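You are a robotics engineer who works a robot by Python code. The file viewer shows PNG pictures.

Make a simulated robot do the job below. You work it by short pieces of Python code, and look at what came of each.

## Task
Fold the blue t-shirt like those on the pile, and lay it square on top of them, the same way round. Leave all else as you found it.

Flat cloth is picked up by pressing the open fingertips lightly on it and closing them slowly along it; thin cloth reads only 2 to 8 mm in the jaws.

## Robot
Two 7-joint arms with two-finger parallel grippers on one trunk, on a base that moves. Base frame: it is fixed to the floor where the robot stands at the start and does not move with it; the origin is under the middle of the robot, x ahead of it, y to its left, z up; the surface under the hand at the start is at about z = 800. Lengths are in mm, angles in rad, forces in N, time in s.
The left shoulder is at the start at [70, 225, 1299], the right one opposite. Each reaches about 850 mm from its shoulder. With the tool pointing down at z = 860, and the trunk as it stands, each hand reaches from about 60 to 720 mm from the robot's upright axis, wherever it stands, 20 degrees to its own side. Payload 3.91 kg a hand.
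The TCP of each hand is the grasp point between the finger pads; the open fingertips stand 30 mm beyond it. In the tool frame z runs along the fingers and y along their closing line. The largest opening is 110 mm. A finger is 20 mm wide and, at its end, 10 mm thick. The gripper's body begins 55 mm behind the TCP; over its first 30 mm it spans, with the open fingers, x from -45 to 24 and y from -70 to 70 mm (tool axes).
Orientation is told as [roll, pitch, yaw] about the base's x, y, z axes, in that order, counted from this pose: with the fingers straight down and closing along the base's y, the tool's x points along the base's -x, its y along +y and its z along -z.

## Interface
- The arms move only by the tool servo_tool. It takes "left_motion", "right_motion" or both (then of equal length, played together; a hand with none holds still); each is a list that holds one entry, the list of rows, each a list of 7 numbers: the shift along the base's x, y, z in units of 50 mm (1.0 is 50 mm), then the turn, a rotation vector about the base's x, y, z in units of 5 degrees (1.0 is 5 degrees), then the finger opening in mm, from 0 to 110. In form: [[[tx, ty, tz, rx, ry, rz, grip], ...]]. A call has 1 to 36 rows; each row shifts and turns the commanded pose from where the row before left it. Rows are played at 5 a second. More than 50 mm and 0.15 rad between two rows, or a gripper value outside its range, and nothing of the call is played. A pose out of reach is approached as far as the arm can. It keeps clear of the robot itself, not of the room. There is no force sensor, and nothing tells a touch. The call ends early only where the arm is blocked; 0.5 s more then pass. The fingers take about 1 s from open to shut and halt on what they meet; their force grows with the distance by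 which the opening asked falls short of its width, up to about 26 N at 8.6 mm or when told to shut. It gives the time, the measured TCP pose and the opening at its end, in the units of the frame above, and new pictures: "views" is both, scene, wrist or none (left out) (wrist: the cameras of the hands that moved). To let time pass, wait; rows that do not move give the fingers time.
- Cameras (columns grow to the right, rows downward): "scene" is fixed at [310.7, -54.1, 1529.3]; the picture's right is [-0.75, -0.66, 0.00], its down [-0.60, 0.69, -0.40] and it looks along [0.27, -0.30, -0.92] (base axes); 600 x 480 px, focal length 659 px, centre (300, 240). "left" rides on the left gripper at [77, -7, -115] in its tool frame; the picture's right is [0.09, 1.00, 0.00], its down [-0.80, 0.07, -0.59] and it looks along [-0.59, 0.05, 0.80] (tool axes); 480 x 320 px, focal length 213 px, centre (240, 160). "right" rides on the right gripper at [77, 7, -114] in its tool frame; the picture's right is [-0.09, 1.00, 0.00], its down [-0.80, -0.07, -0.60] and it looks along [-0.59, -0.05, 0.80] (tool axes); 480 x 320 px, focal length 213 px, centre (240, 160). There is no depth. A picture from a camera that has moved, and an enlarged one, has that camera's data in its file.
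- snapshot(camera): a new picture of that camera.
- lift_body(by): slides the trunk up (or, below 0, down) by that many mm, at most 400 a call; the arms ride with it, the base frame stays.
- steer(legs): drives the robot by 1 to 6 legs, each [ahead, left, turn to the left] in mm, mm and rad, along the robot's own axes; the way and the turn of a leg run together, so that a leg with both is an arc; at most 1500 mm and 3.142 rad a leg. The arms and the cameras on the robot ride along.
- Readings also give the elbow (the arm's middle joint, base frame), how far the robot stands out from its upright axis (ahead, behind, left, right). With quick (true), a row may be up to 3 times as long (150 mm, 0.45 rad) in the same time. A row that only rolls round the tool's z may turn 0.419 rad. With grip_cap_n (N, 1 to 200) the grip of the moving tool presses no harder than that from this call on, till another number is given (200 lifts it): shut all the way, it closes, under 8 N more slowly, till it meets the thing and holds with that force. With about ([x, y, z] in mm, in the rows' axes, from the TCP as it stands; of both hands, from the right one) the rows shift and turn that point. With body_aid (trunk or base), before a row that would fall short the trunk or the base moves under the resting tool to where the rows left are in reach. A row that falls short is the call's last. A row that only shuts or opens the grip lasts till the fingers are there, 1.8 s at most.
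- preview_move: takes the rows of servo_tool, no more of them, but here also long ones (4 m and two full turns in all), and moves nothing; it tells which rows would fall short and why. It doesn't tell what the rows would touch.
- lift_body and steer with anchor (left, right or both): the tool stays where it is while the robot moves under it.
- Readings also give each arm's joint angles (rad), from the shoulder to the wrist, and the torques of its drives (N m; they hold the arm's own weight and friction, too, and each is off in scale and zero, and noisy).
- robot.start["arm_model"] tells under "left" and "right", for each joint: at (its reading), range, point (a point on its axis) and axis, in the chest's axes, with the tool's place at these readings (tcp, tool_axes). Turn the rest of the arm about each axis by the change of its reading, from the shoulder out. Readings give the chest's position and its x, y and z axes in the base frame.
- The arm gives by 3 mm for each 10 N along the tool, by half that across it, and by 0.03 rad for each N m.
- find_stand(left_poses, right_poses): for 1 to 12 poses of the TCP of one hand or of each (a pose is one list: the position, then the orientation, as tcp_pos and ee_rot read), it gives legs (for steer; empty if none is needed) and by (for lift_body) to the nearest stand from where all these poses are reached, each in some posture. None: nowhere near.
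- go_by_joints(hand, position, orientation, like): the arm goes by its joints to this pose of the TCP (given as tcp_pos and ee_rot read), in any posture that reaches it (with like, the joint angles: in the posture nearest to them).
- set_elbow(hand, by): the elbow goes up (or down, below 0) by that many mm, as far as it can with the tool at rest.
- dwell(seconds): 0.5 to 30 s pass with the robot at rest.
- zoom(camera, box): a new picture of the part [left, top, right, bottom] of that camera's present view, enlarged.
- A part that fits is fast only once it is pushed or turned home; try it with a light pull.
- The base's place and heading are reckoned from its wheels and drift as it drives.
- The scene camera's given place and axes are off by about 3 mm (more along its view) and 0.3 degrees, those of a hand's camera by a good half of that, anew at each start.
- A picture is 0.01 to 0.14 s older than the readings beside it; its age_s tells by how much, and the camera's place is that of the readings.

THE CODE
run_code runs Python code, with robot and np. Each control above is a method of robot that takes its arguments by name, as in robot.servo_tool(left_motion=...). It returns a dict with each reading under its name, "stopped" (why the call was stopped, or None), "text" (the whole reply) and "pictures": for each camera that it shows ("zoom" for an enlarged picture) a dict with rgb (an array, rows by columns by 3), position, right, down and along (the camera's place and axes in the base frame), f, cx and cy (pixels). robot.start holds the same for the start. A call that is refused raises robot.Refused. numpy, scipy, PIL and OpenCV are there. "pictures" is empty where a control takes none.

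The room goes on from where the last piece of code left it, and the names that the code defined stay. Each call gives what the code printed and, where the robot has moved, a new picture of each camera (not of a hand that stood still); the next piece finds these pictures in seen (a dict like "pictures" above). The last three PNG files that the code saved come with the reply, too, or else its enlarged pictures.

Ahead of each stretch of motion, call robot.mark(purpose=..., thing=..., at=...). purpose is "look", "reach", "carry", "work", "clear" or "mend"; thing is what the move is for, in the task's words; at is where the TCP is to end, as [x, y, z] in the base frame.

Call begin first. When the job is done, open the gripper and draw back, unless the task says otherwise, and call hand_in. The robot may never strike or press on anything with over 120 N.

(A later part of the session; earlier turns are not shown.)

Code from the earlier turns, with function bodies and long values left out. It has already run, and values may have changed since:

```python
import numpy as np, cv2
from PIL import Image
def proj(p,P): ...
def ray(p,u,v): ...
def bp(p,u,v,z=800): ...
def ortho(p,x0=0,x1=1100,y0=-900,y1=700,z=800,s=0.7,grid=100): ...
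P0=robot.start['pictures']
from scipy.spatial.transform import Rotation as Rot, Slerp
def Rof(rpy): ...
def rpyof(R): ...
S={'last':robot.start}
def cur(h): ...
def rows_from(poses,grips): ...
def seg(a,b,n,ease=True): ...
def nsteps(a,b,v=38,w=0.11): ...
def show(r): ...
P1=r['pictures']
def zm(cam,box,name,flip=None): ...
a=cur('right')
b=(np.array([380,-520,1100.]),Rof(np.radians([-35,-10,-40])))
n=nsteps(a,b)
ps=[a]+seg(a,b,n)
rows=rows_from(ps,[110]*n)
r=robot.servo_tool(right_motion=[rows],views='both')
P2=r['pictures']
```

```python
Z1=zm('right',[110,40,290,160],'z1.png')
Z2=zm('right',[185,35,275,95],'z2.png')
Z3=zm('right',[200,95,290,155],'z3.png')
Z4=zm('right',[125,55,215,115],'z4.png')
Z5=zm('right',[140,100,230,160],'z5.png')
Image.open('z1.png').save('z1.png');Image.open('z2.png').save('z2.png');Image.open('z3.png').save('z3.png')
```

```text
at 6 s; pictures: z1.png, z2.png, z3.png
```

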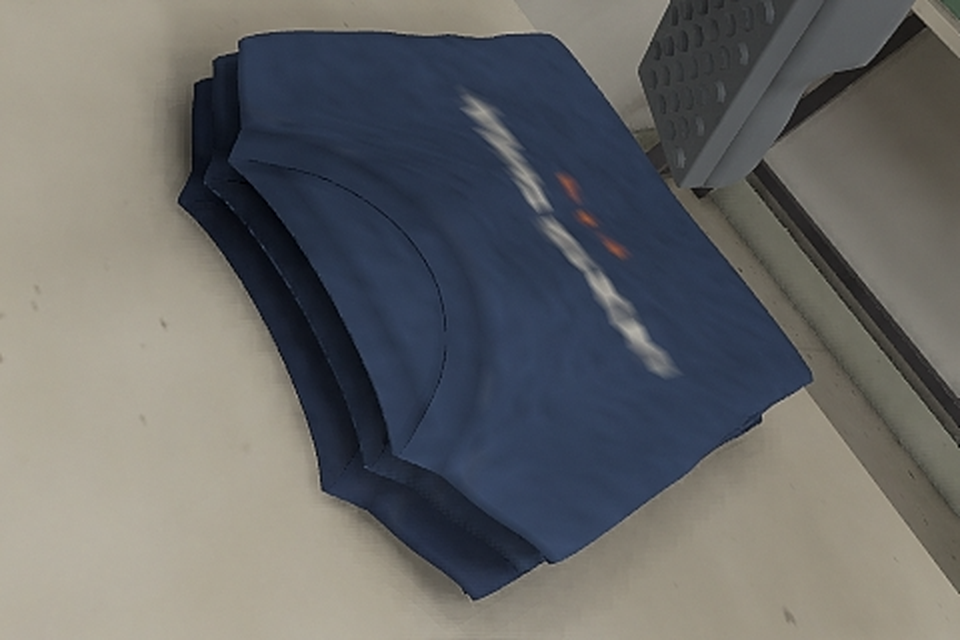

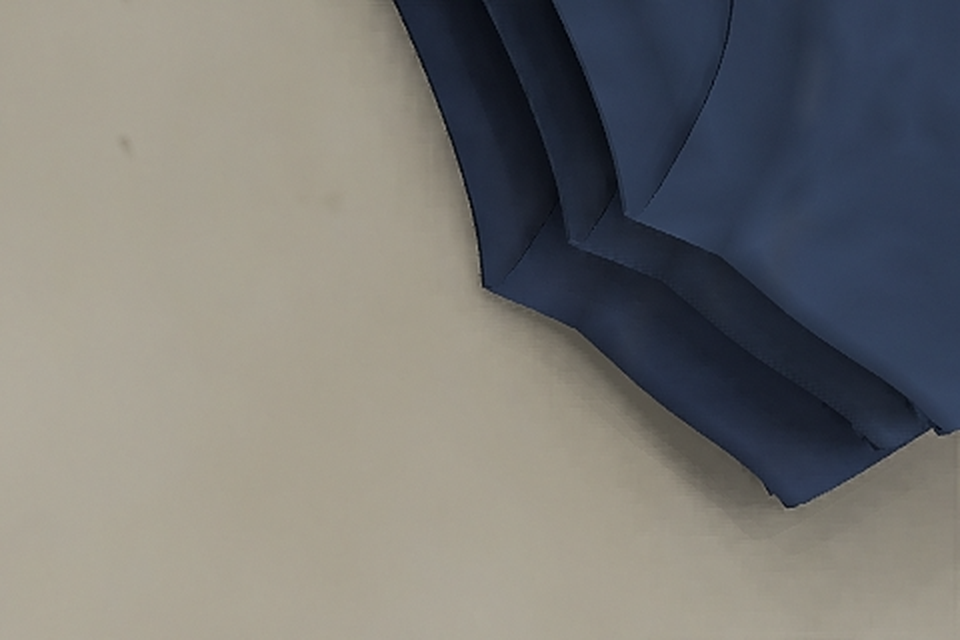

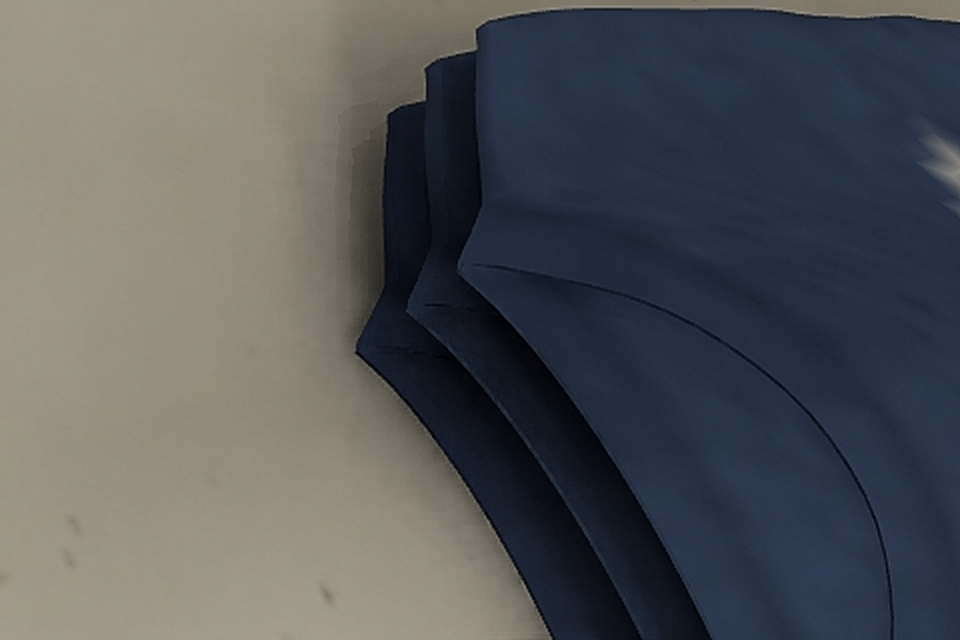

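View /workdir/runs/start0/z4.png

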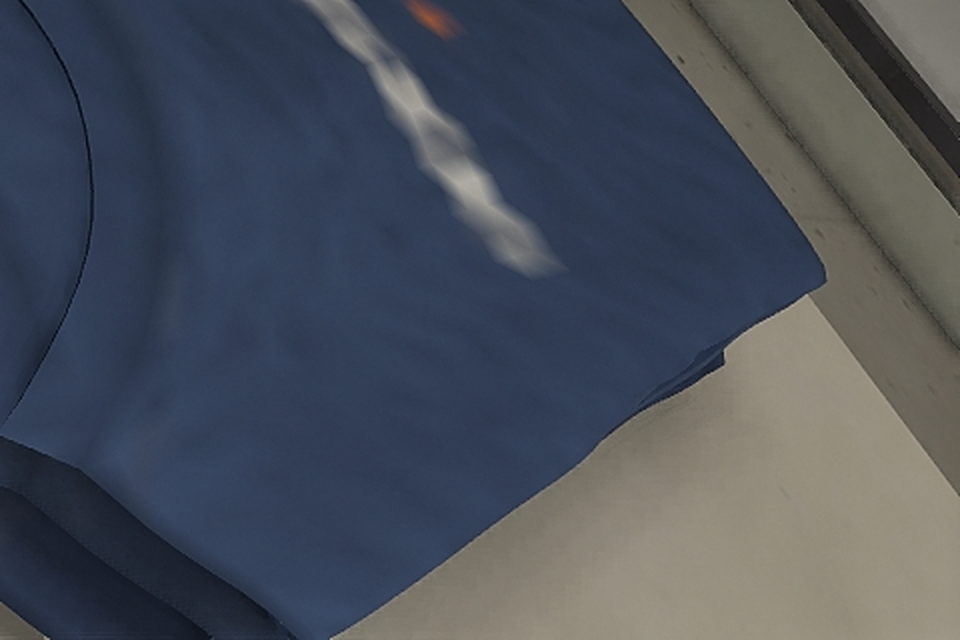

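View /workdir/runs/start0/z5.png

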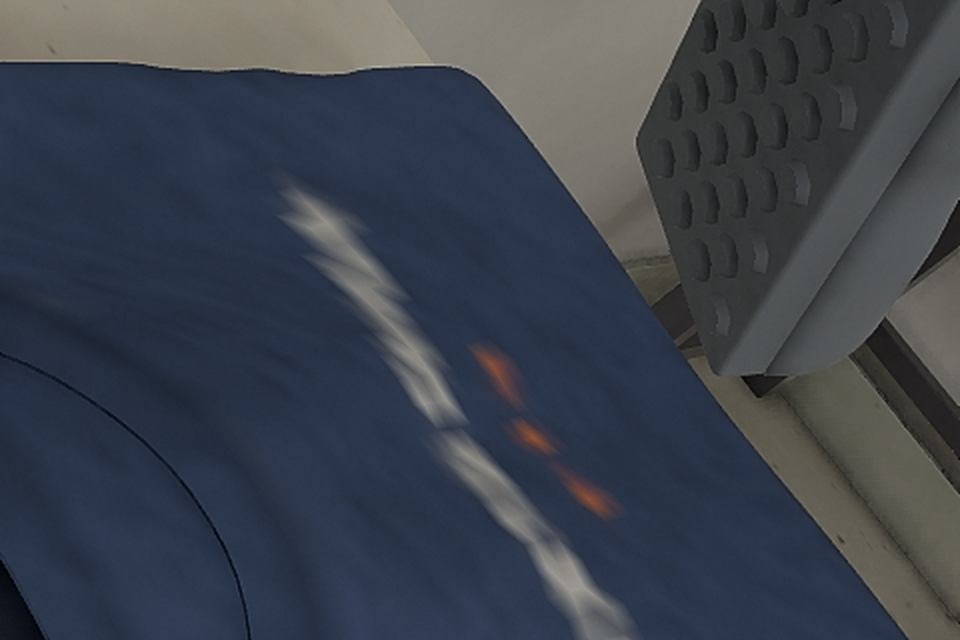

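```python
print(P2['scene']['position'],P1['scene']['position'],P2['right']['position'])
A1=zm('scene',[0,300,150,420],'z1.png'); A2=zm('scene',[0,380,125,480],'z2.png'); A3=zm('scene',[270,400,370,480],'z3.png')
```

```text
[ 310.7  -54.1 1529.3] [ 310.7  -54.1 1529.3] [ 355.1 -405.7 1174.4]
at 6 s; pictures: z1.png, z2.png, z3.png
```

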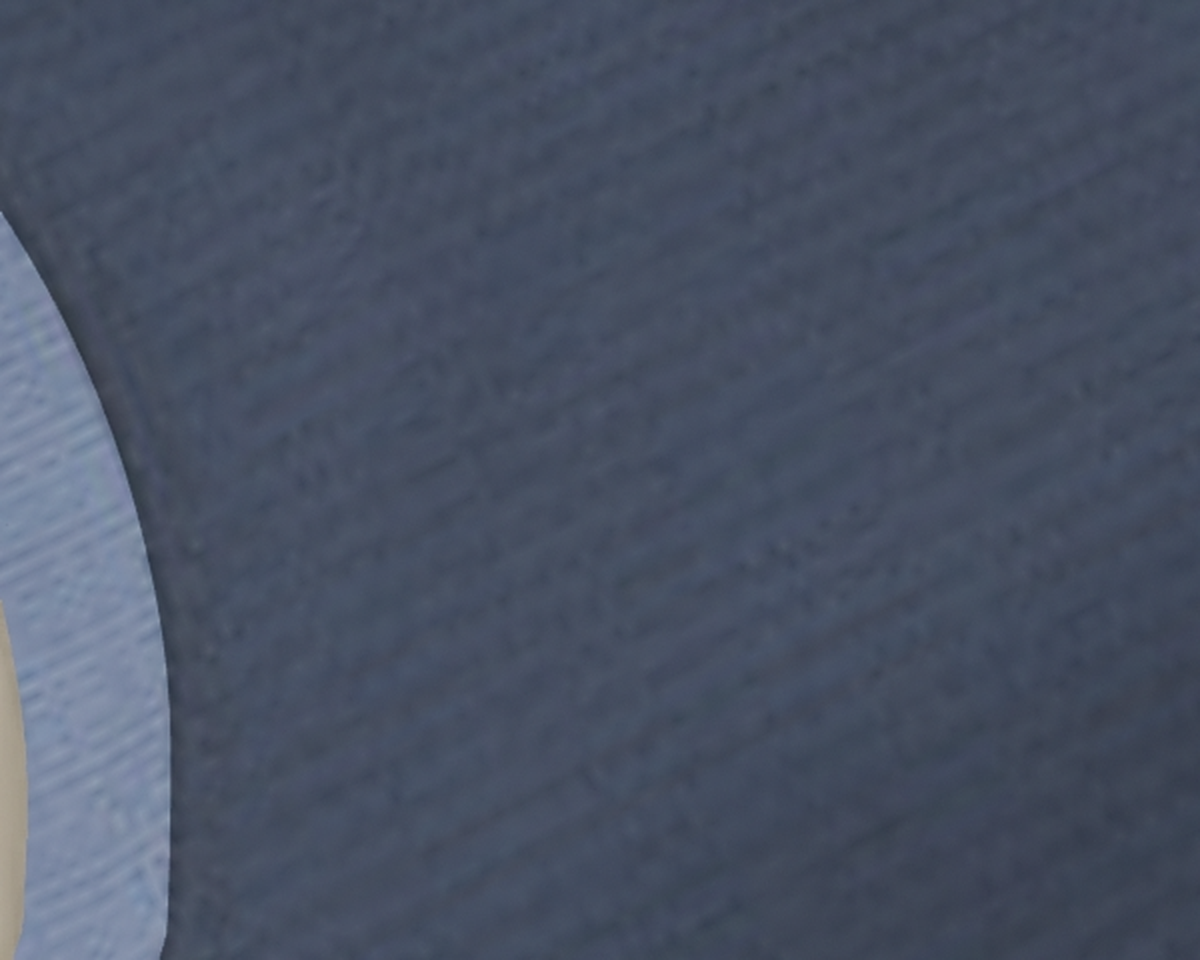

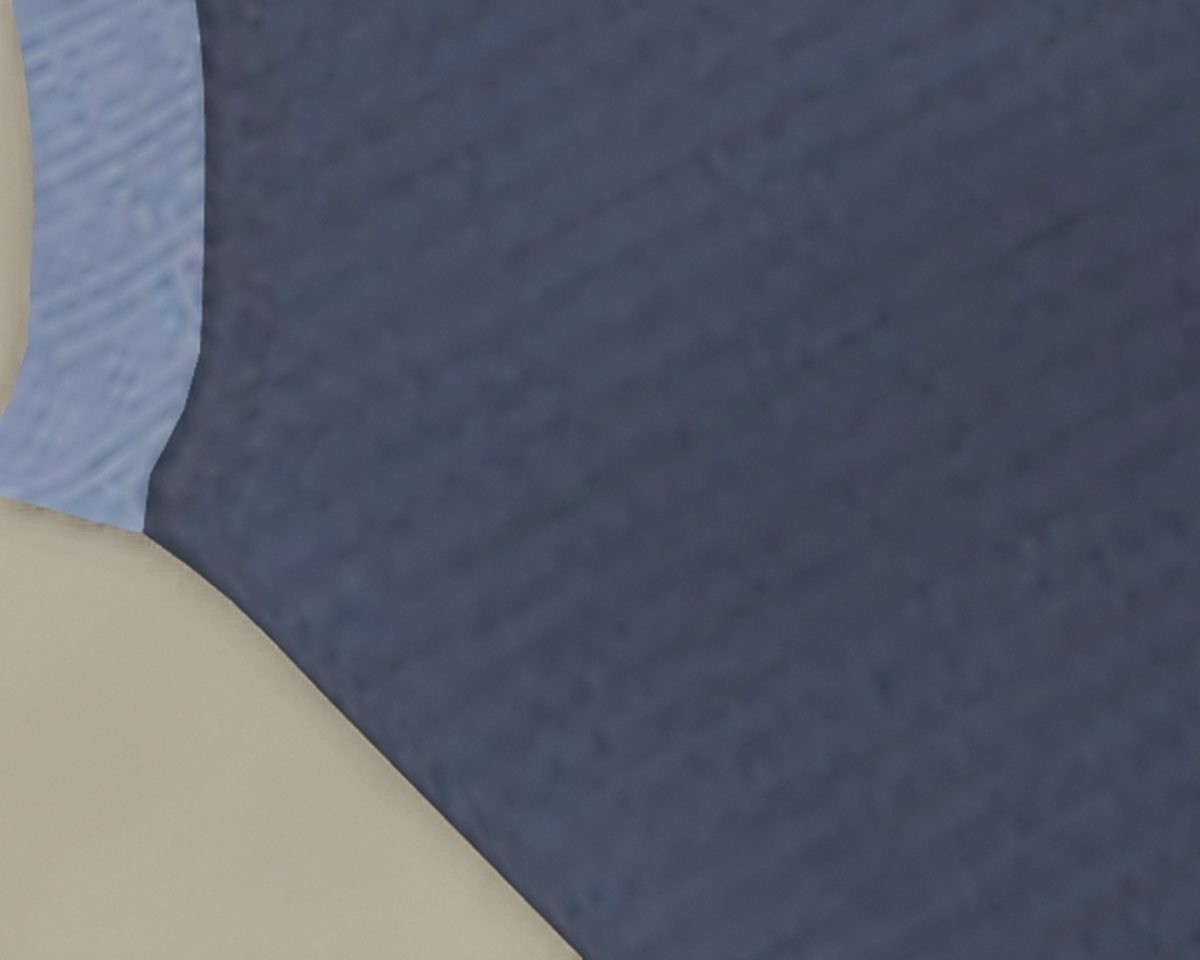

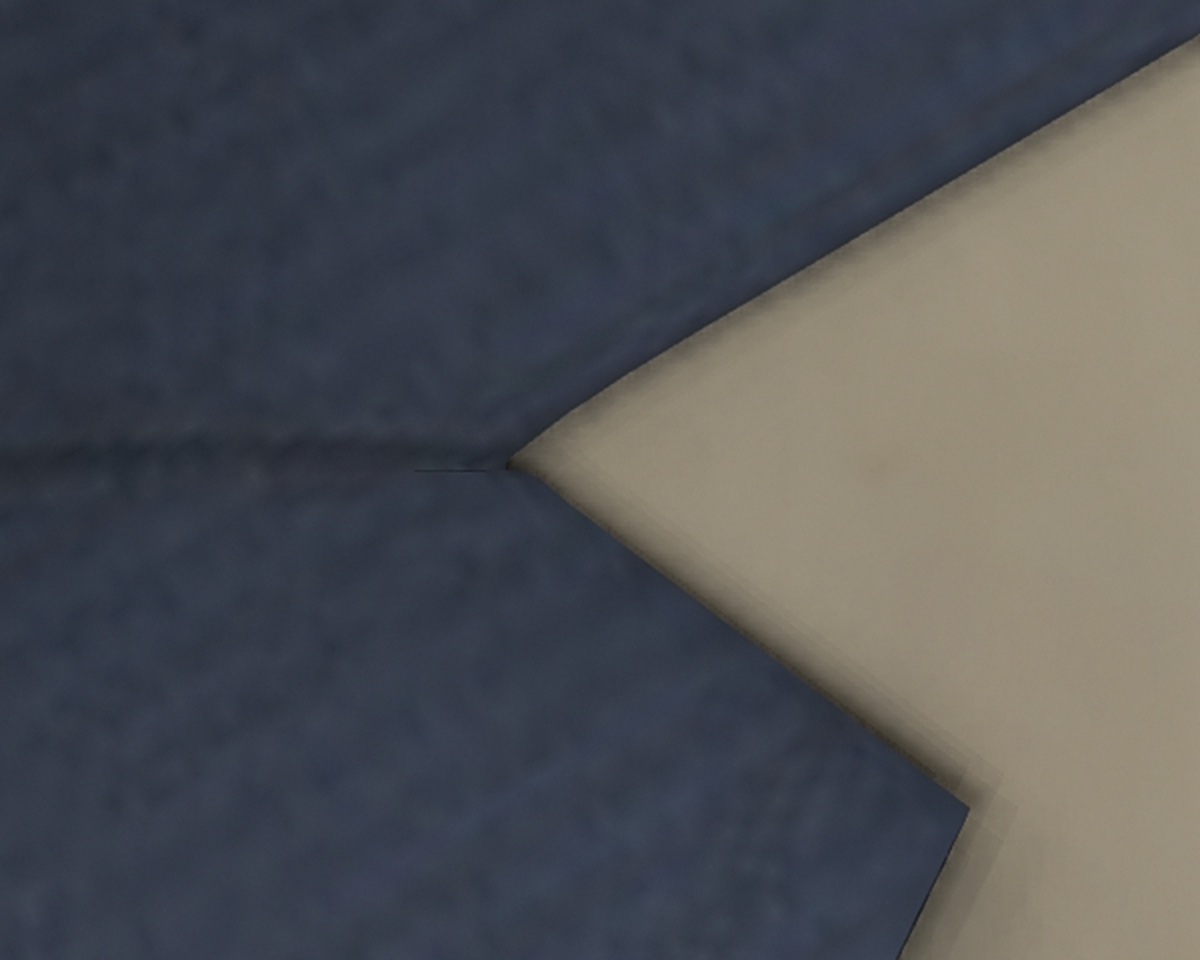

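```python
def bluemask(rgb):
    a=rgb.astype(int); return (a[...,2]-a[...,0])>8
def edgepts(p,z=803):
    a=p['rgb'].astype(float); f=cv2.GaussianBlur(a[...,2]-a[...,0],(0,0),0.6)
    F=cv2.resize(f,None,fx=4,fy=4,interpolation=cv2.INTER_CUBIC)
    cs,_=cv2.findContours((F>2).astype('u1'),cv2.RETR_EXTERNAL,cv2.CHAIN_APPROX_NONE)
    c=max(cs,key=cv2.contourArea)[:,0,:]; c=(c+.5)/4
    H,W=f.shape; c=c[(c[:,0]>1)&(c[:,0]<W-1)&(c[:,1]>1)&(c[:,1]<H-1)]
    return np.array([bp(p,u,v,z) for u,v in c])
TH=np.radians(-18.6)
def T(P):
    P=np.asarray(P,float); c,s=np.cos(TH),np.sin(TH); Q=P.copy(); Q[...,0]=c*P[...,0]+s*P[...,1]; Q[...,1]=-s*P[...,0]+c*P[...,1]; return Q
def B(P):
    P=np.asarray(P,float); c,s=np.cos(TH),np.sin(TH); Q=P.copy(); Q[...,0]=c*P[...,0]-s*P[...,1]; Q[...,1]=s*P[...,0]+c*P[...,1]; return Q
E=T(edgepts(P2['scene']))
def fit(E,ur,vr,ax):
    m=(E[:,0]>ur[0])&(E[:,0]<ur[1])&(E[:,1]>vr[0])&(E[:,1]<vr[1]); e=E[m]
    k=np.polyfit(e[:,1-ax],e[:,ax],1); return np.degrees(np.arctan(k[0])).round(2), np.polyval(k,e[:,1-ax].mean()).round(1), e[:,1-ax].mean().round(), len(e)
print('near',fit(E,(360,400),(-400,-30),0)); print('far',fit(E,(860,900),(-350,-30),0)); print('hem',fit(E,(430,830),(-450,-400),1))
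for z in (795,800,805,810):
    Es=T(edgepts(P2['scene'],z)); Er=T(edgepts(P0['right'],z)); Er2=T(edgepts(P2['right'],z))
    print(z,'hem',fit(Es,(450,700),(-460,-400),1),fit(Er,(450,700),(-460,-400),1),'near',fit(Es,(360,400),(-170,-30),0),fit(Er,(360,400),(-170,-30),0))
def orthoT(p,u0=150,u1=1100,v0=-1150,v1=550,z=803,s=0.7,grid=100):
    q=dict(p)
    for k in('position','right','down','along'): q[k]=T(p[k])
    return ortho(q,u0,u1,v0,v1,z,s,grid)
Image.fromarray(orthoT(P2['scene'],v0=-700,v1=400,s=1.0,grid=50)).save('o1.png')
Image.fromarray(orthoT(Z1,u0=350,u1=850,v0=-1150,v1=-550,z=860,s=1.8,grid=50)).save('o2.png')
Image.fromarray(orthoT(P0['left'],u0=200,u1=700,v0=-100,v1=550,s=1.5,grid=50)).save('o3.png')
```

```text
near (np.float64(0.49), np.float64(382.7), np.float64(-209.0), 1078)
far (np.float64(0.62), np.float64(875.6), np.float64(-186.0), 825)
hem (np.float64(-0.43), np.float64(-424.6), np.float64(619.0), 913)
795 hem (np.float64(-0.43), np.float64(-429.4), np.float64(571.0), 592) (np.float64(1.03), np.float64(-439.4), np.float64(559.0), 681) near (np.float64(0.45), np.float64(384.4), np.float64(-99.0), 429) (np.float64(0.52), np.float64(382.7), np.float64(-102.0), 437)
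800 hem (np.float64(-0.43), np.float64(-426.2), np.float64(571.0), 594) (np.float64(0.94), np.float64(-435.8), np.float64(559.0), 687) near (np.float64(0.45), np.float64(383.9), np.float64(-99.0), 431) (np.float64(0.52), np.float64(382.9), np.float64(-102.0), 445)
805 hem (np.float64(-0.43), np.float64(-422.9), np.float64(571.0), 598) (np.float64(1.02), np.float64(-432.0), np.float64(559.0), 696) near (np.float64(0.45), np.float64(383.4), np.float64(-99.0), 435) (np.float64(0.52), np.float64(383.1), np.float64(-102.0), 451)
810 hem (np.float64(-0.43), np.float64(-419.7), np.float64(571.0), 601) (np.float64(0.54), np.float64(-428.7), np.float64(558.0), 695) near (np.float64(0.46), np.float64(382.9), np.float64(-99.0), 437) (np.float64(0.51), np.float64(383.2), np.float64(-102.0), 458)
at 6 s; pictures: o1.png, o2.png, o3.png
```

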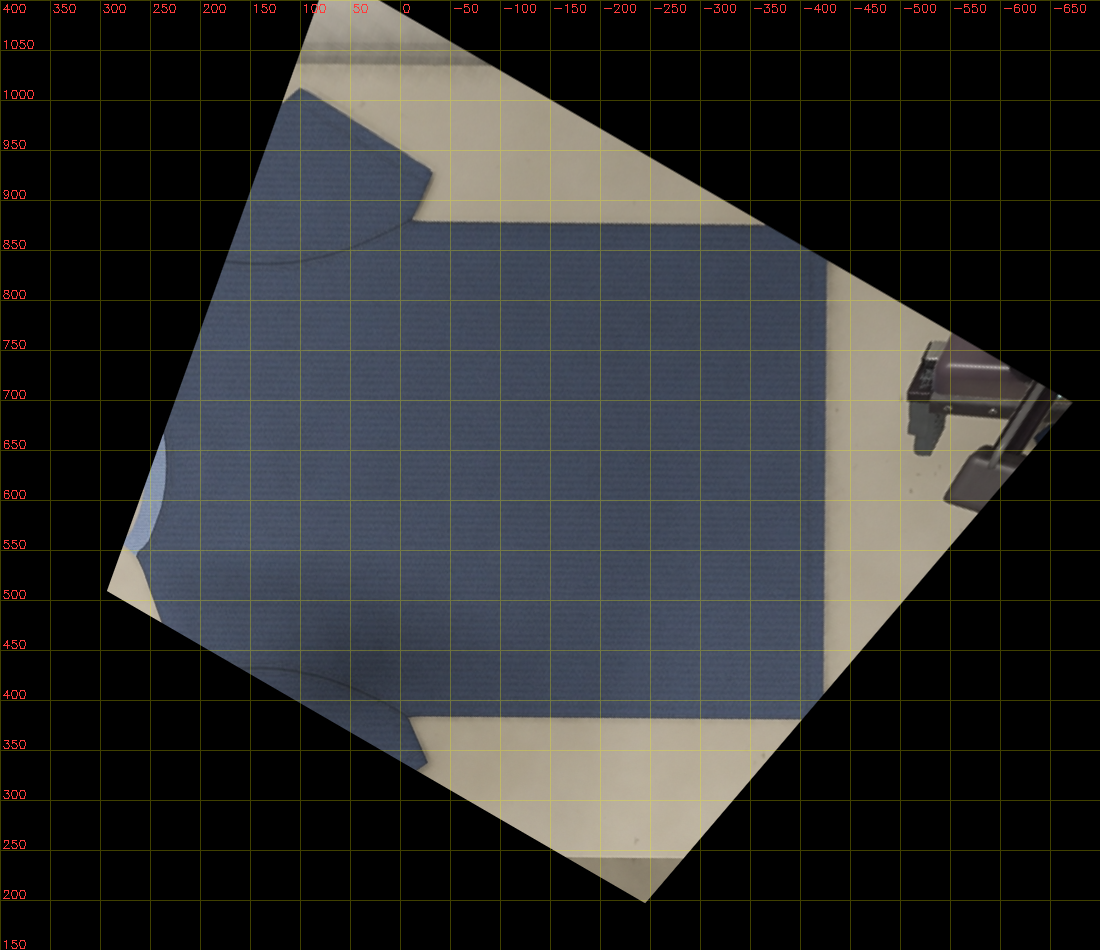

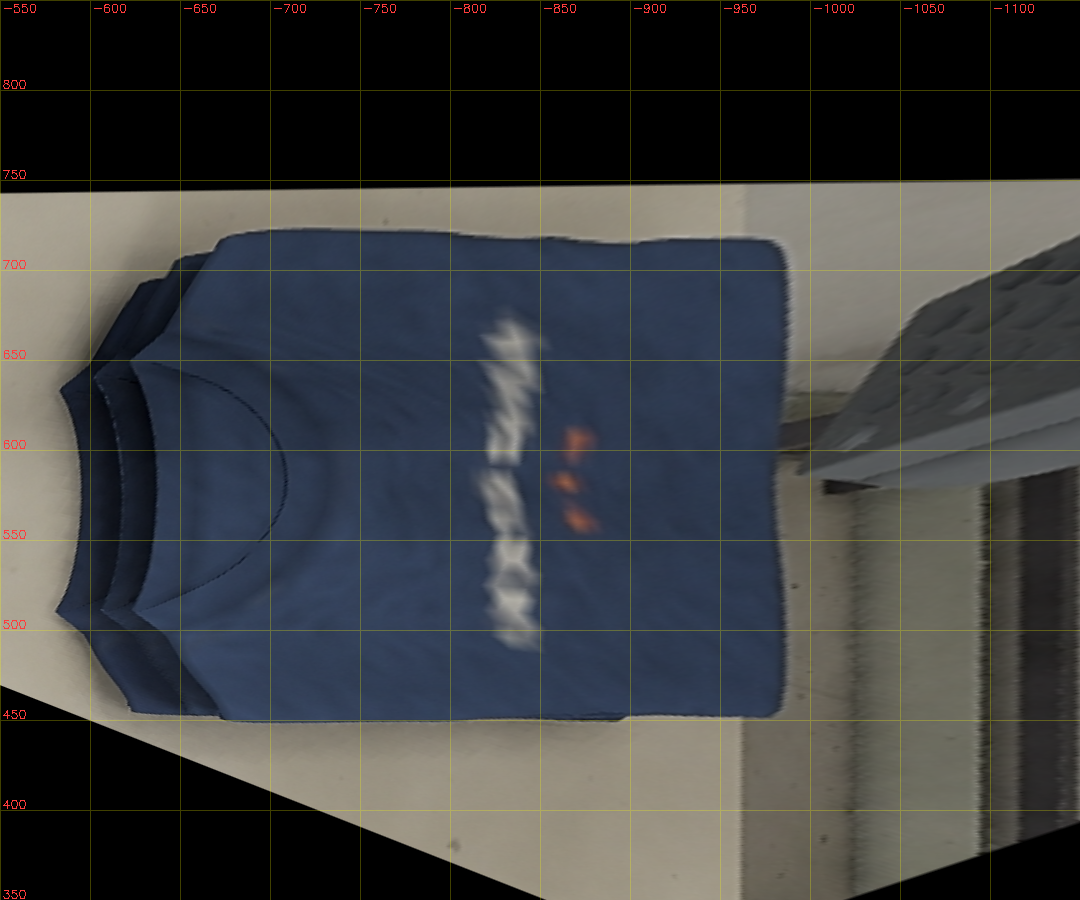

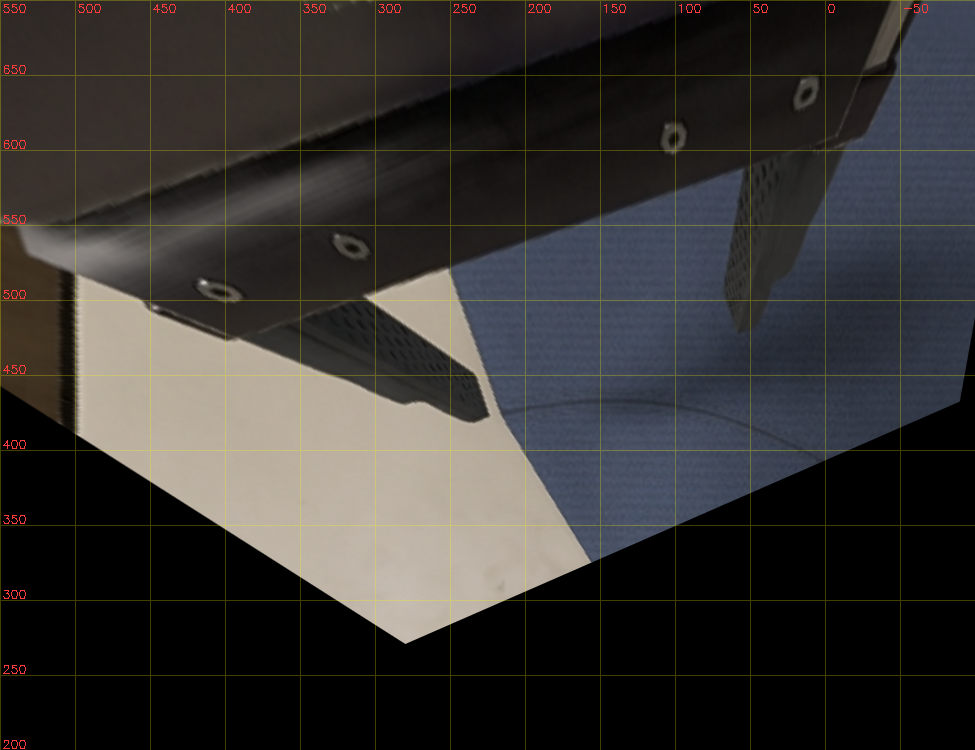

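```python
from scipy.optimize import least_squares
AM=robot.start['arm_model']
def fk(h,q):
    m=AM[h]; R=np.eye(3); t=np.zeros(3); pts=[]
    for i in range(7):
        p=np.array(m['point'][i]); ax=np.array(m['axis'][i]); pts.append(R@p+t)
        Ri=Rot.from_rotvec(ax/np.linalg.norm(ax)*(q[i]-m['at'][i])).as_matrix()
        t=R@(p-Ri@p)+t; R=R@Ri
    return R@np.array(m['tcp'])+t, R@np.array(m['tool_axes']).T, np.array(pts)
def ik(h,p,R,q0,marg=0.05):
    rg=np.array(AM[h]['range']); lo=rg[:,0]+marg; hi=rg[:,1]-marg; q0=np.clip(q0,lo+1e-3,hi-1e-3)
    def f(q):
        a,b,_=fk(h,q); return np.r_[a-p,200*Rot.from_matrix(b@R.T).as_rotvec(),0.5*(q-q0), 0.6*((q-(lo+hi)/2)/((hi-lo)/2))**5]
    s=least_squares(f,q0,bounds=(lo,hi),max_nfev=60); return s.x,np.linalg.norm(s.fun[:6])
def Rz(a): return Rot.from_euler('z',a).as_matrix()
def chk(h,poses,base,dz=0,q0=None,verbose=True):
    # poses in table frame, base=(u,v,heading deg in table frame)
    q=np.array(S['last'][h+'_joint angles']) if q0 is None else q0; Rb=Rz(np.radians(base[2])); out=[]
    for p,R in poses:
        pc=Rb.T@(np.array(p)-[base[0],base[1],0])-[6,-4,1298+dz]
        q,e=ik(h,pc,Rb.T@R,q); el=fk(h,q)[2][3]; out.append(e)
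        if verbose: print(h,np.round(p),'err %.1f'%e,np.round(q,2),'elbow',np.round(el+[0,0,1298+dz]))
    return q,out
def tp(tip,rpy):
    R=Rof(np.radians(rpy)); return (np.array(tip,float)-30*R[:,2],R)
for h in('left','right'):
    a,b,_=fk(h,S['last'][h+'_joint angles']); print(a+np.array(S['last']['chest position']),S['last'][h+'_tcp_pos'],rpyof(b))
q,_=chk('left',[tp([300,85,900],[0,-35,0]),tp([287,85,803],[0,-35,0]),tp([180,85,830],[0,-15,0]),tp([72,85,830],[0,0,0]),tp([150,85,940],[0,5,0]),tp([281,85,990],[0,10,0])],(-110,-150,0))
q,_=chk('left',[tp([281,85,990],[0,10,0]),tp([400,85,930],[0,30,0]),tp([490,85,815],[0,45,0])],(40,-150,0),q0=q)
q,_=chk('right',[tp([400,-385,900],[0,-35,0]),tp([400,-385,803],[0,-35,0]),tp([185,-385,830],[0,-15,0]),tp([281,-385,890],[0,10,0])],(-110,-150,0))
q,_=chk('right',[tp([281,-385,890],[0,10,0]),tp([377,-385,815],[0,45,0])],(40,-150,0),q0=q)
```

```text
[ 475.1536562   226.32916402 1097.30695239] [479.1, 226.1, 1094.5] [-0.00217995 -0.68720255  0.71662589]
[ 375.63445989 -519.13931377 1104.50659362] [378.1, -521.0, 1100.0] [-0.61361471 -0.17963693 -0.69931444]
left [283.  85. 925.] err 0.0 [-0.46  0.81 -0.09  2.31 -0.54 -1.03  1.25] elbow [  -8.  443. 1102.]
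left [270.  85. 828.] err 0.0 [-0.44  0.84 -0.43  2.08  0.04 -0.85  0.89] elbow [  -5.  445. 1103.]
left [172.  85. 859.] err 0.0 [-0.46  0.97 -0.23  2.29 -0.98 -0.99  1.8 ] elbow [   7.  472. 1134.]
left [ 72.  85. 860.] err 0.0 [-0.31  1.18 -0.51  2.39 -1.24 -0.86  2.28] elbow [  45.  501. 1174.]
left [153.  85. 970.] err 0.0 [ 1.53  1.22 -1.84  2.45 -1.42 -0.16  2.79] elbow [ 186.  503. 1288.]
left [ 286.   85. 1020.] err 0.0 [ 1.99  0.87 -2.16  1.99 -1.32  0.29  2.61] elbow [ 258.  447. 1372.]
left [ 286.   85. 1020.] err 15.1 [ 1.95  1.16 -2.09  2.46 -1.42  0.18  2.83] elbow [ 196.  496. 1339.]
left [415.  85. 956.] err 0.0 [ 1.82  0.64 -2.31  1.7  -1.29  0.57  2.48] elbow [ 311.  395. 1348.]
left [511.  85. 836.] err 31.9 [ 1.34  0.1  -2.52  0.62 -1.42  0.98  1.96] elbow [ 354.  247. 1214.]
right [ 383. -385.  925.] err 4.9 [-1.1   2.52  0.34  2.05 -0.3  -0.56  2.65] elbow [ 294. -393. 1395.]
right [ 383. -385.  828.] err 82.5 [-1.1   2.52  0.17  2.   -0.06 -0.41  2.54] elbow [ 293. -395. 1393.]
right [ 177. -385.  859.] err 29.0 [-1.1   2.52  0.06  2.36 -0.18 -0.55  2.64] elbow [ 292. -397. 1392.]
right [ 286. -385.  920.] err 9.8 [-1.1   2.52  0.5   1.95 -0.77  0.25  2.72] elbow [ 295. -390. 1397.]
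right [ 286. -385.  920.] err 0.0 [-1.09  2.35  0.43  2.37 -0.81 -0.09  2.85] elbow [ 266. -431. 1384.]
right [ 398. -385.  836.] err 112.4 [-1.1   2.52  0.28  1.91 -0.59  0.57  2.7 ] elbow [ 294. -394. 1394.]
at 6 s; pictures: none, as the robot has not moved
```

```python
def _prep(h):
    m=AM[h]; ax=np.array(m['axis']); ax/=np.linalg.norm(ax,axis=1)[:,None]
    K=np.array([[[0,-a[2],a[1]],[a[2],0,-a[0]],[-a[1],a[0],0]] for a in ax])
    return dict(ax=ax,K=K,K2=K@K,pt=np.array(m['point']),at=np.array(m['at']),tcp=np.array(m['tcp']),TA=np.array(m['tool_axes']).T,rg=np.array(m['range']))
MM={h:_prep(h) for h in('left','right')}
def fkb(h,Q):
    m=MM[h]; N=len(Q); R=np.tile(np.eye(3),(N,1,1)); t=np.zeros((N,3)); P=[];A=[]
    for i in range(7):
        p=m['pt'][i]; P.append(R@p+t); A.append(R@m['ax'][i]); d=(Q[:,i]-m['at'][i])[:,None,None]
        Ri=np.eye(3)+np.sin(d)*m['K'][i]+(1-np.cos(d))*m['K2'][i]
        t=np.einsum('nij,nj->ni',R,p-Ri@p)+t; R=R@Ri
    return R@m['tcp']+t,R@m['TA'],np.stack(P,1),np.stack(A,1)
rng=np.random.default_rng(0)
def sols(h,p,R,N=150,Q=None,it=45):
    rg=MM[h]['rg']; Q=rng.uniform(rg[:,0],rg[:,1],(N,7)) if Q is None else Q.copy()
    for k in range(it):
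        a,b,P,A=fkb(h,Q)
        e=np.c_[(p-a)/250,Rot.from_matrix(R@b.transpose(0,2,1)).as_rotvec()]
        J=np.concatenate([np.cross(A,a[:,None]-P)/250,A],2).transpose(0,2,1)
        dq=np.einsum('nji,nj->ni',J,np.linalg.solve(J@J.transpose(0,2,1)+(0.02 if k<20 else 0.001)*np.eye(6),e[...,None])[...,0])
        dq/=np.maximum(1,np.abs(dq).max(1,keepdims=True)/0.5)
        Q=np.clip(Q+dq,rg[:,0],rg[:,1])
    ok=np.linalg.norm(e,axis=1)<0.004
    Q=Q[ok]; mg=np.minimum(Q-rg[:,0],rg[:,1]-Q).min(1) if len(Q) else np.array([])
    return Q,mg,P[ok][:,3]
def chk(h,poses,base,dz=0,N=150):
    Rb=Rz(np.radians(base[2])); res=[]
    for p,R in poses:
        pc=Rb.T@(np.array(p)-[base[0],base[1],0])-[6,-4,1298+dz]
        Q,mg,el=sols(h,pc,Rb.T@R,N)
        if not len(Q): print(h,np.round(p),np.degrees(rpyof(R)).round(),'NONE'); res.append(None); continue
        i=mg.argmax(); ez=np.sort(el[:,2]+1298+dz); res.append(Q[i])
        print(h,np.round(p),np.degrees(rpyof(R)).round(),'n',len(Q),'marg %.2f'%mg[i],np.round(Q[i],2),'elb z %.0f (%.0f..%.0f)'%(el[i,2]+1298+dz,ez[0],ez[-1]))
    return res
np.set_printoptions(suppress=True,linewidth=160)
chk('left',[tp([287,85,803],[0,-35,0]),tp([180,85,830],[0,-25,0]),tp([72,85,830],[0,-15,0]),tp([150,85,940],[0,-10,0]),tp([281,85,990],[0,0,0])],(-120,-150,0))
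chk('left',[tp([281,85,990],[0,0,0]),tp([400,85,930],[0,20,0]),tp([490,85,815],[0,30,0]),tp([490,85,815],[0,45,0])],(20,-150,0))
chk('right',[tp([400,-385,803],[0,-35,0]),tp([185,-385,830],[0,-15,0]),tp([281,-385,890],[0,0,0])],(-120,-150,0))
chk('right',[tp([281,-385,890],[0,0,0]),tp([377,-385,815],[0,30,0]),tp([377,-385,815],[0,45,0])],(20,-150,0));
```

```text
left [270.  85. 828.] [  0. -35.   0.] n 76 marg 0.46 [ 1.02  1.15 -2.07  2.06  0.07 -0.87  1.71] elb z 1218 (1036..1260)
left [167.  85. 857.] [  0. -25.   0.] n 70 marg 0.18 [-0.87  0.53 -0.04  2.33 -0.16 -0.99  0.66] elb z 1115 (1093..1267)
left [ 64.  85. 859.] [  0. -15.   0.] n 51 marg 0.05 [ 1.09  1.45 -2.45  2.46  0.08 -0.97  1.59] elb z 1262 (1236..1263)
left [145.  85. 970.] [  0. -10.   0.] NONE
left [ 281.   85. 1020.] [0. 0. 0.] n 26 marg 0.24 [ 2.07  0.94 -2.22  2.12 -1.22  0.12  2.68] elb z 1378 (1314..1484)
left [ 281.   85. 1020.] [0. 0. 0.] NONE
left [410.  85. 958.] [ 0. 20.  0.] n 31 marg 0.25 [ 1.89  0.71 -2.32  1.81 -1.19  0.41  2.56] elb z 1360 (1299..1402)
left [505.  85. 841.] [ 0. 30.  0.] n 16 marg 0.11 [ 1.41 -0.12  2.45  0.73  1.26  0.85 -2.15] elb z 1235 (1210..1251)
left [511.  85. 836.] [ 0. 45.  0.] n 21 marg 0.05 [ 0.96 -0.04 -0.26  0.11  0.74 -1.96 -0.71] elb z 1142 (1130..1148)
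right [ 383. -385.  828.] [  0. -35.   0.] n 80 marg 0.75 [ 0.3   0.9  -0.9   1.76 -0.34 -0.81  1.42] elb z 1114 (1001..1288)
right [ 177. -385.  859.] [  0. -15.   0.] n 72 marg 0.27 [-0.49  0.65 -0.04  2.24 -1.15 -1.1   1.61] elb z 1079 (1047..1297)
right [ 281. -385.  920.] [0. 0. 0.] n 44 marg 0.38 [ 1.72  0.9  -2.17  1.98 -1.09 -0.1   2.6 ] elb z 1318 (998..1410)
right [ 281. -385.  920.] [0. 0. 0.] n 59 marg 0.11 [ 1.29  1.22 -1.82  2.4  -1.28 -0.44  2.69] elb z 1261 (1048..1427)
right [ 392. -385.  841.] [ 0. 30.  0.] n 17 marg 0.29 [ 1.5   0.54 -2.28  1.45 -1.16  0.44  2.43] elb z 1269 (1211..1306)
right [ 398. -385.  836.] [ 0. 45.  0.] n 28 marg 0.09 [ 1.38 -0.25  2.38  1.01  1.38  0.82 -2.17] elb z 1230 (1219..1253)
at 6 s; pictures: none, as the robot has not moved
```

```python
PL=[tp([287,85,803],[0,-30,0]),tp([180,85,835],[0,-30,0]),tp([80,85,860],[0,-30,0]),tp([160,85,940],[0,-30,0]),tp([281,85,980],[0,-25,0]),tp([400,85,930],[0,-5,0]),tp([490,85,815],[0,15,0])]
for base,dz in [((-130,-150,0),0),((-130,-150,0),80),((-170,-150,0),0),((-170,-150,0),60)]:
    print(base,dz); chk('left',PL,base,dz)
```

```text
(-130, -150, 0) 0
left [272.  85. 829.] [  0. -30.   0.] n 70 marg 0.49 [-0.09  1.01 -0.66  2.03 -0.31 -0.89  1.37] elb z 1126 (1024..1273)
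left [165.  85. 861.] [  0. -30.   0.] n 90 marg 0.18 [ 1.15  1.32 -2.38  2.33  0.27 -0.95  1.53] elb z 1249 (1097..1257)
left [ 65.  85. 886.] [  0. -30.   0.] n 60 marg 0.04 [ 0.71  1.28 -2.5   2.47  1.23 -0.82  0.75] elb z 1214 (1213..1226)
left [145.  85. 966.] [  0. -30.   0.] NONE
left [ 268.   85. 1007.] [  0. -25.   0.] n 50 marg 0.14 [-0.04  0.63 -0.51  2.37  1.31 -1.82 -0.55] elb z 1050 (1006..1490)
left [397.  85. 960.] [ 0. -5.  0.] n 33 marg 0.38 [ 1.78  0.71 -2.14  1.61 -1.08  0.08  2.46] elb z 1338 (1016..1402)
left [498.  85. 844.] [ 0. 15.  0.] NONE
(-130, -150, 0) 80
left [272.  85. 829.] [  0. -30.   0.] n 89 marg 0.74 [-0.24  0.71 -0.54  1.77 -0.07 -0.78  0.91] elb z 1147 (1098..1305)
left [165.  85. 861.] [  0. -30.   0.] n 91 marg 0.45 [ 0.72  1.16 -2.07  2.06  0.4  -0.87  1.46] elb z 1269 (1159..1292)
left [ 65.  85. 886.] [  0. -30.   0.] n 59 marg 0.33 [ 0.48  1.17 -2.22  2.19  1.03 -0.82  0.98] elb z 1255 (1244..1258)
left [145.  85. 966.] [  0. -30.   0.] n 77 marg 0.08 [ 1.2   1.4  -2.48  2.43  0.4  -0.96  1.37] elb z 1340 (1202..1343)
left [ 268.   85. 1007.] [  0. -25.   0.] n 70 marg 0.29 [ 0.25  1.1  -0.62  2.22 -1.17 -0.86  2.15] elb z 1240 (1080..1503)
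left [397.  85. 960.] [ 0. -5.  0.] n 60 marg 0.47 [ 1.56  0.67 -2.09  1.47 -0.99 -0.02  2.38] elb z 1366 (1089..1424)
left [498.  85. 844.] [ 0. 15.  0.] NONE
(-170, -150, 0) 0
left [272.  85. 829.] [  0. -30.   0.] n 68 marg 0.59 [ 0.02  0.92 -0.65  1.92 -0.45 -0.89  1.4 ] elb z 1107 (1009..1288)
left [165.  85. 861.] [  0. -30.   0.] n 87 marg 0.25 [-0.72  0.61 -0.11  2.27 -0.14 -0.96  0.73] elb z 1098 (1065..1272)
left [ 65.  85. 886.] [  0. -30.   0.] n 58 marg 0.05 [ 0.89  1.38 -2.43  2.46  0.86 -0.91  1.  ] elb z 1241 (1166..1243)
left [145.  85. 966.] [  0. -30.   0.] NONE
left [ 268.   85. 1007.] [  0. -25.   0.] n 54 marg 0.27 [ 1.65  1.17 -1.84  2.25 -1.16 -0.48  2.57] elb z 1303 (998..1481)
left [397.  85. 960.] [ 0. -5.  0.] n 27 marg 0.38 [ 1.75  0.62 -2.12  1.41 -1.09  0.15  2.38] elb z 1332 (1031..1395)
left [498.  85. 844.] [ 0. 15.  0.] NONE
(-170, -150, 0) 60
left [272.  85. 829.] [  0. -30.   0.] n 73 marg 0.77 [ 0.16  0.91 -0.93  1.74 -0.23 -0.78  1.35] elb z 1165 (1067..1307)
left [165.  85. 861.] [  0. -30.   0.] n 85 marg 0.44 [ 0.73  1.19 -1.89  2.08  0.13 -0.87  1.58] elb z 1258 (1117..1300)
left [ 65.  85. 886.] [  0. -30.   0.] n 63 marg 0.26 [ 0.69  1.24 -2.26  2.26  0.81 -0.88  1.12] elb z 1263 (1202..1268)
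left [145.  85. 966.] [  0. -30.   0.] n 79 marg 0.08 [-0.84  0.65  0.01  2.43 -0.27 -1.02  0.87] elb z 1182 (1143..1445)
left [ 268.   85. 1007.] [  0. -25.   0.] n 83 marg 0.37 [ 1.06  1.17 -1.41  2.15 -1.09 -0.66  2.35] elb z 1295 (1060..1495)
left [397.  85. 960.] [ 0. -5.  0.] n 48 marg 0.43 [ 1.61  0.58 -2.13  1.32 -0.99  0.1   2.35] elb z 1358 (1084..1414)
left [498.  85. 844.] [ 0. 15.  0.] NONE
at 6 s; pictures: none, as the robot has not moved
```

```python
def leg_to(u,v,hd):
    x,y,th=S['last']['robot x, y, heading']; d=B([u,v])-[x,y]; dth=TH+np.radians(hd)-th
    a=th+dth/2; k=np.sinc(dth/2/np.pi)
    return [float((np.cos(a)*d[0]+np.sin(a)*d[1])/k),float((-np.sin(a)*d[0]+np.cos(a)*d[1])/k),float(dth)]
def stT():
    r=S['last']; x,y,th=r['robot x, y, heading']
    print('t',r['time'],'stopped',r['stopped'],'base',T([x,y]).round(1),round(np.degrees(th-TH),1),'chest z',r['chest position'][2],'out',r['stands out'])
    for h in('left','right'):
        p,R=curT(h); print(h,'tcp',p.round(1),'tip',(p+30*R[:,2]).round(1),'rpy',np.degrees(rpyof(R)).round(1),'grip',r[h+'_grip_width'],'q',np.round(r[h+'_joint angles'],2),'elb',T(r[h+'_elbow']).round(),'tq',r[h+'_joint torques'])
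def curT(h):
    p,R=cur(h); return T(p),Rz(-TH)@R
def toB(pose): return B(pose[0]),Rz(TH)@pose[1]
def at(p): return [float(round(x)) for x in B(p)]
lg=leg_to(-230,-150,0); print(lg)
robot.mark(purpose='reach',thing='blue t-shirt',at=at([250,76,1094]))
r=robot.steer(legs=[lg]); S['last']=r; stT(); print(r['pictures']['scene']['position'],r['pictures']['scene']['along'])
Image.fromarray(orthoT(r['pictures']['scene'],u0=-200,u1=1100,v0=-1150,v1=550)).save('o1.png')
```

```text
[-250.0436840904791, -111.85990934199272, -0.3256312408709453]
t 8.6 stopped None base [-228.8 -151.6] -0.4 chest z 1298.1 out [540.0, 265.0, 453.0, 578.0]
left tcp [ 252.7   72.2 1095.1] tip [ 267.1   84.5 1071.9] rpy [  0.2 -39.2  40.2] grip 110.2 q [ 0.35  0.56 -0.51  2.24  0.04 -2.02  1.16] elb [ -50.  225. 1060.] tq [10.24, 2.48, 5.6, 5.3, 0.34, 0.44, -0.13]
right tcp [ 147.8 -672.2 1101.2] tip [ 139.7 -688.  1077. ] rpy [-35.2  -9.7 -40.6] grip 110.0 q [-0.58  2.42  0.11  1.82 -1.38  0.22  2.87] elb [ -20. -572. 1474.] tq [11.74, 7.68, 3.27, -6.27, -1.03, -0.35, -0.2]
[ 310.7  -54.1 1529.3] [ 0.2657 -0.3026 -0.9154]
at 9 s; pictures: scene, right, left, o1.png
```

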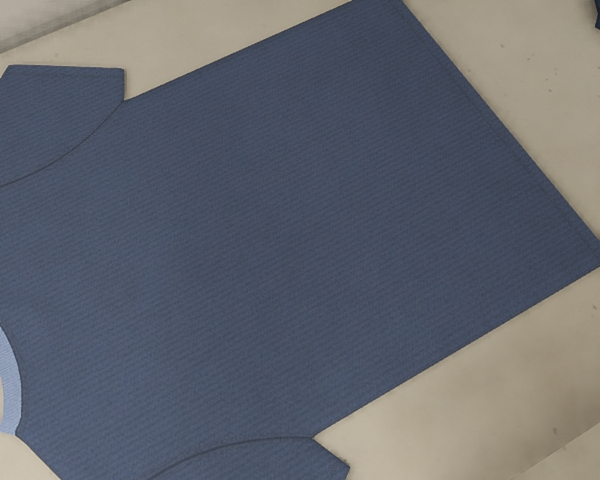

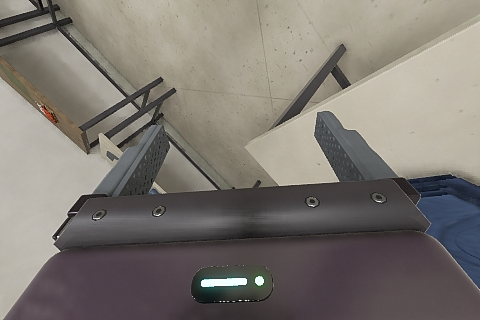

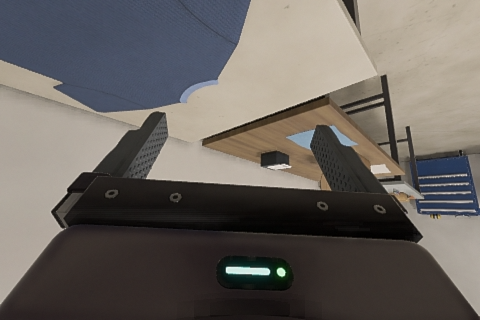

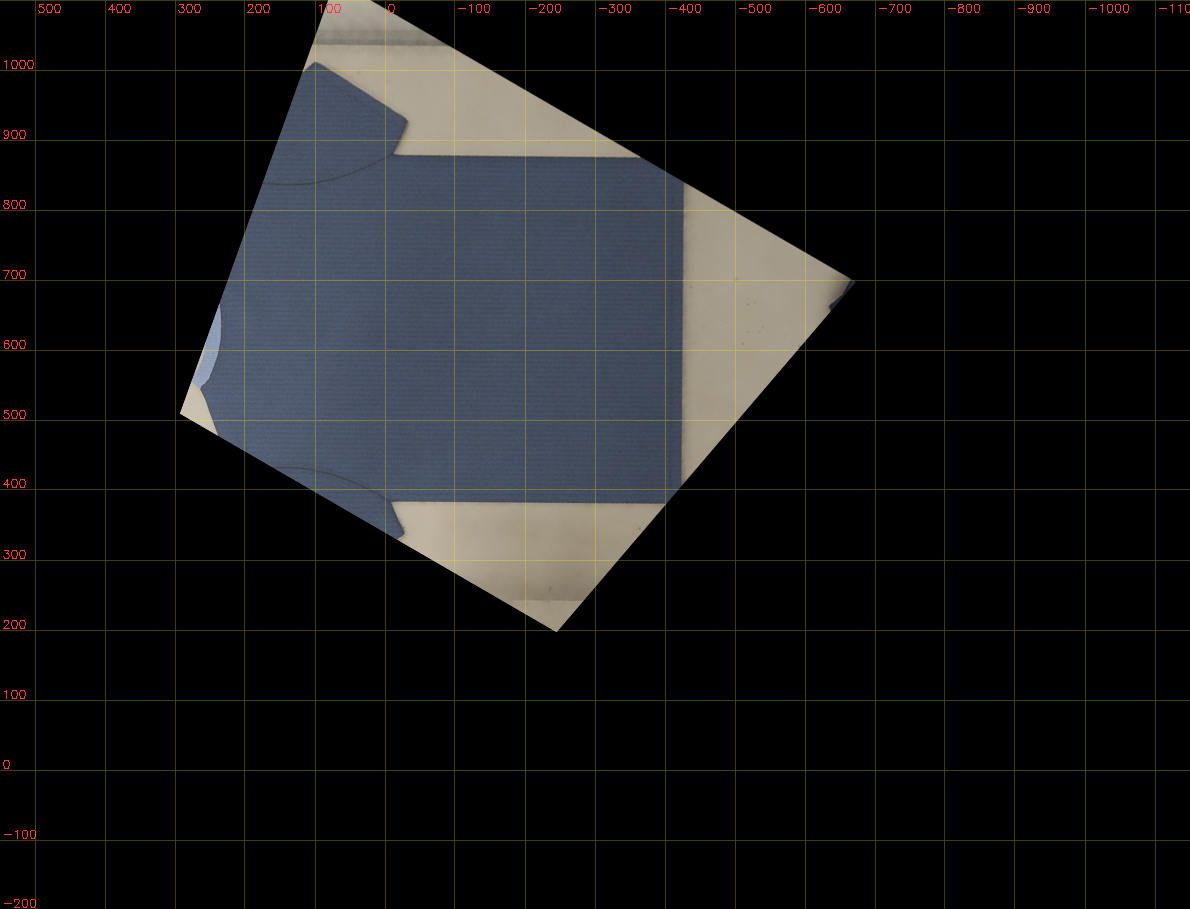

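```python
base=(-228.8,-151.6,-0.4)
preR=tp([340,-385,915],[0,-30,0]); preL=tp([235,85,905],[0,-30,0])
qs=chk('right',[preR,tp([400,-385,803],[0,-30,0]),tp([185,-385,830],[0,-30,0]),tp([281,-385,890],[0,-15,0])],base)
qs2=chk('left',[preL,tp([287,85,803],[0,-30,0]),tp([72,85,840],[0,-30,0]),tp([281,85,990],[0,-20,0])],base)
def plan(h,ways,g0=None):
    # ways: list of (poseT, nrows or None, grip); starts from the commanded pose
    a=CMD[h]; ps=[a]; gs=[]; g=GR[h] if g0 is None else g0
    for b,n,g1,*e in ways:
        n=n or nsteps(a,b); ps+=seg(a,b,n,*(e or [True])); gs+=list(np.linspace(g,g1,n+1)[1:]); a=b; g=g1
    return ps,gs
def mkrows(pg): return rows_from([toB(p) for p in pg[0]],pg[1])
CMD={h:curT(h) for h in('left','right')}; GR={'left':110,'right':110}
def go(L=None,R=None,views='both',preview=False,**kw):
    args={}; pgs={}
    if L is not None: pgs['left']=L
    if R is not None: pgs['right']=R
    for h,pg in pgs.items(): args[h+'_motion']=[mkrows(pg)]
    if preview:
        t=robot.preview_move(**args)['text']; print(t); return 'fall short' not in t
    r=robot.servo_tool(views=views,**args,**kw); S['last']=r
    for h,pg in pgs.items(): CMD[h]=pg[0][-1]; GR[h]=pg[1][-1]
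    stT()
    for h in pgs: print(h,'dev',(curT(h)[0]-CMD[h][0]).round(1),np.degrees(Rot.from_matrix(curT(h)[1]@CMD[h][1].T).as_rotvec()).round(1))
    return r
go(L=plan('left',[(preL,12,60)]),preview=True); go(R=plan('right',[(preR,14,60)]),preview=True)
```

```text
right [ 325. -385.  941.] [  0. -30.   0.] n 81 marg 0.60 [ 1.54  0.9  -1.96  1.79 -0.8  -0.48  2.32] elb z 1287 (1001..1390)
right [ 385. -385.  829.] [  0. -30.   0.] n 62 marg 0.88 [ 0.44  0.49 -0.56  1.3  -0.59 -0.86  1.1 ] elb z 1063 (1011..1289)
right [ 170. -385.  856.] [  0. -30.   0.] n 72 marg 0.41 [-0.09  1.02 -0.61  2.1  -0.44 -0.94  1.47] elb z 1132 (1026..1293)
right [ 273. -385.  919.] [  0. -15.   0.] n 53 marg 0.50 [ 1.6   0.85 -2.04  1.78 -0.97 -0.27  2.45] elb z 1298 (1000..1377)
left [220.  85. 931.] [  0. -30.   0.] n 73 marg 0.40 [ 0.19  1.   -0.5   2.12 -1.06 -0.9   1.93] elb z 1134 (1002..1418)
left [272.  85. 829.] [  0. -30.   0.] n 69 marg 0.77 [ 0.28  0.87 -0.78  1.74 -0.57 -0.83  1.5 ] elb z 1107 (999..1293)
left [ 57.  85. 866.] [  0. -30.   0.] n 74 marg 0.15 [ 1.1   1.36 -2.37  2.36  0.36 -0.94  1.44] elb z 1250 (1109..1257)
left [ 271.   85. 1018.] [  0. -20.   0.] n 46 marg 0.39 [ 1.97  0.95 -2.17  2.   -1.05 -0.19  2.57] elb z 1361 (1003..1469)
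every row is in reach
every row is in reach
at 9 s; pictures: scene
```

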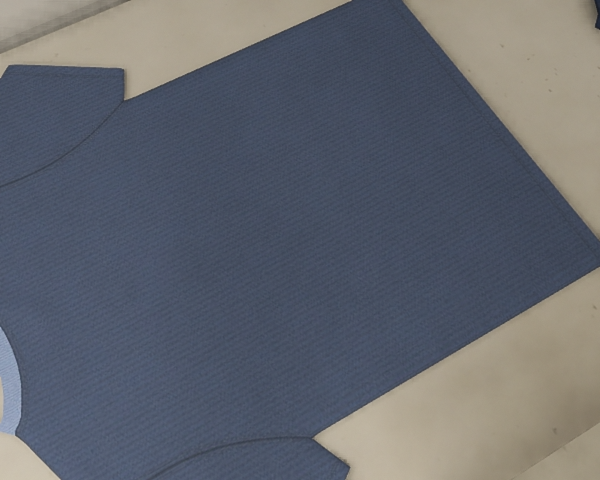

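```python
go(R=plan('right',[(preR,10,60),(tp([400,-385,803],[0,-30,0]),4,50),(tp([185,-385,830],[0,-30,0]),6,0),(tp([281,-385,890],[0,-15,0]),5,0)]),preview=True)
go(L=plan('left',[(preL,10,60),(tp([287,85,803],[0,-30,0]),4,50),(tp([72,85,840],[0,-30,0]),6,0),(tp([160,85,940],[0,-30,0]),4,0),(tp([281,85,990],[0,-20,0]),4,0)]),preview=True)
```

```text
right hand would fall short: row 11, 12, 13, 14 (row 11: joint 1, 2 at its end (1 is at the shoulder); short by 18.0 mm and 0.0 rad; another posture of the arm reaches the last pose; with body_aid the robot looks for a place from which the rows are in reach)
every row is in reach
at 9 s; pictures: scene
```

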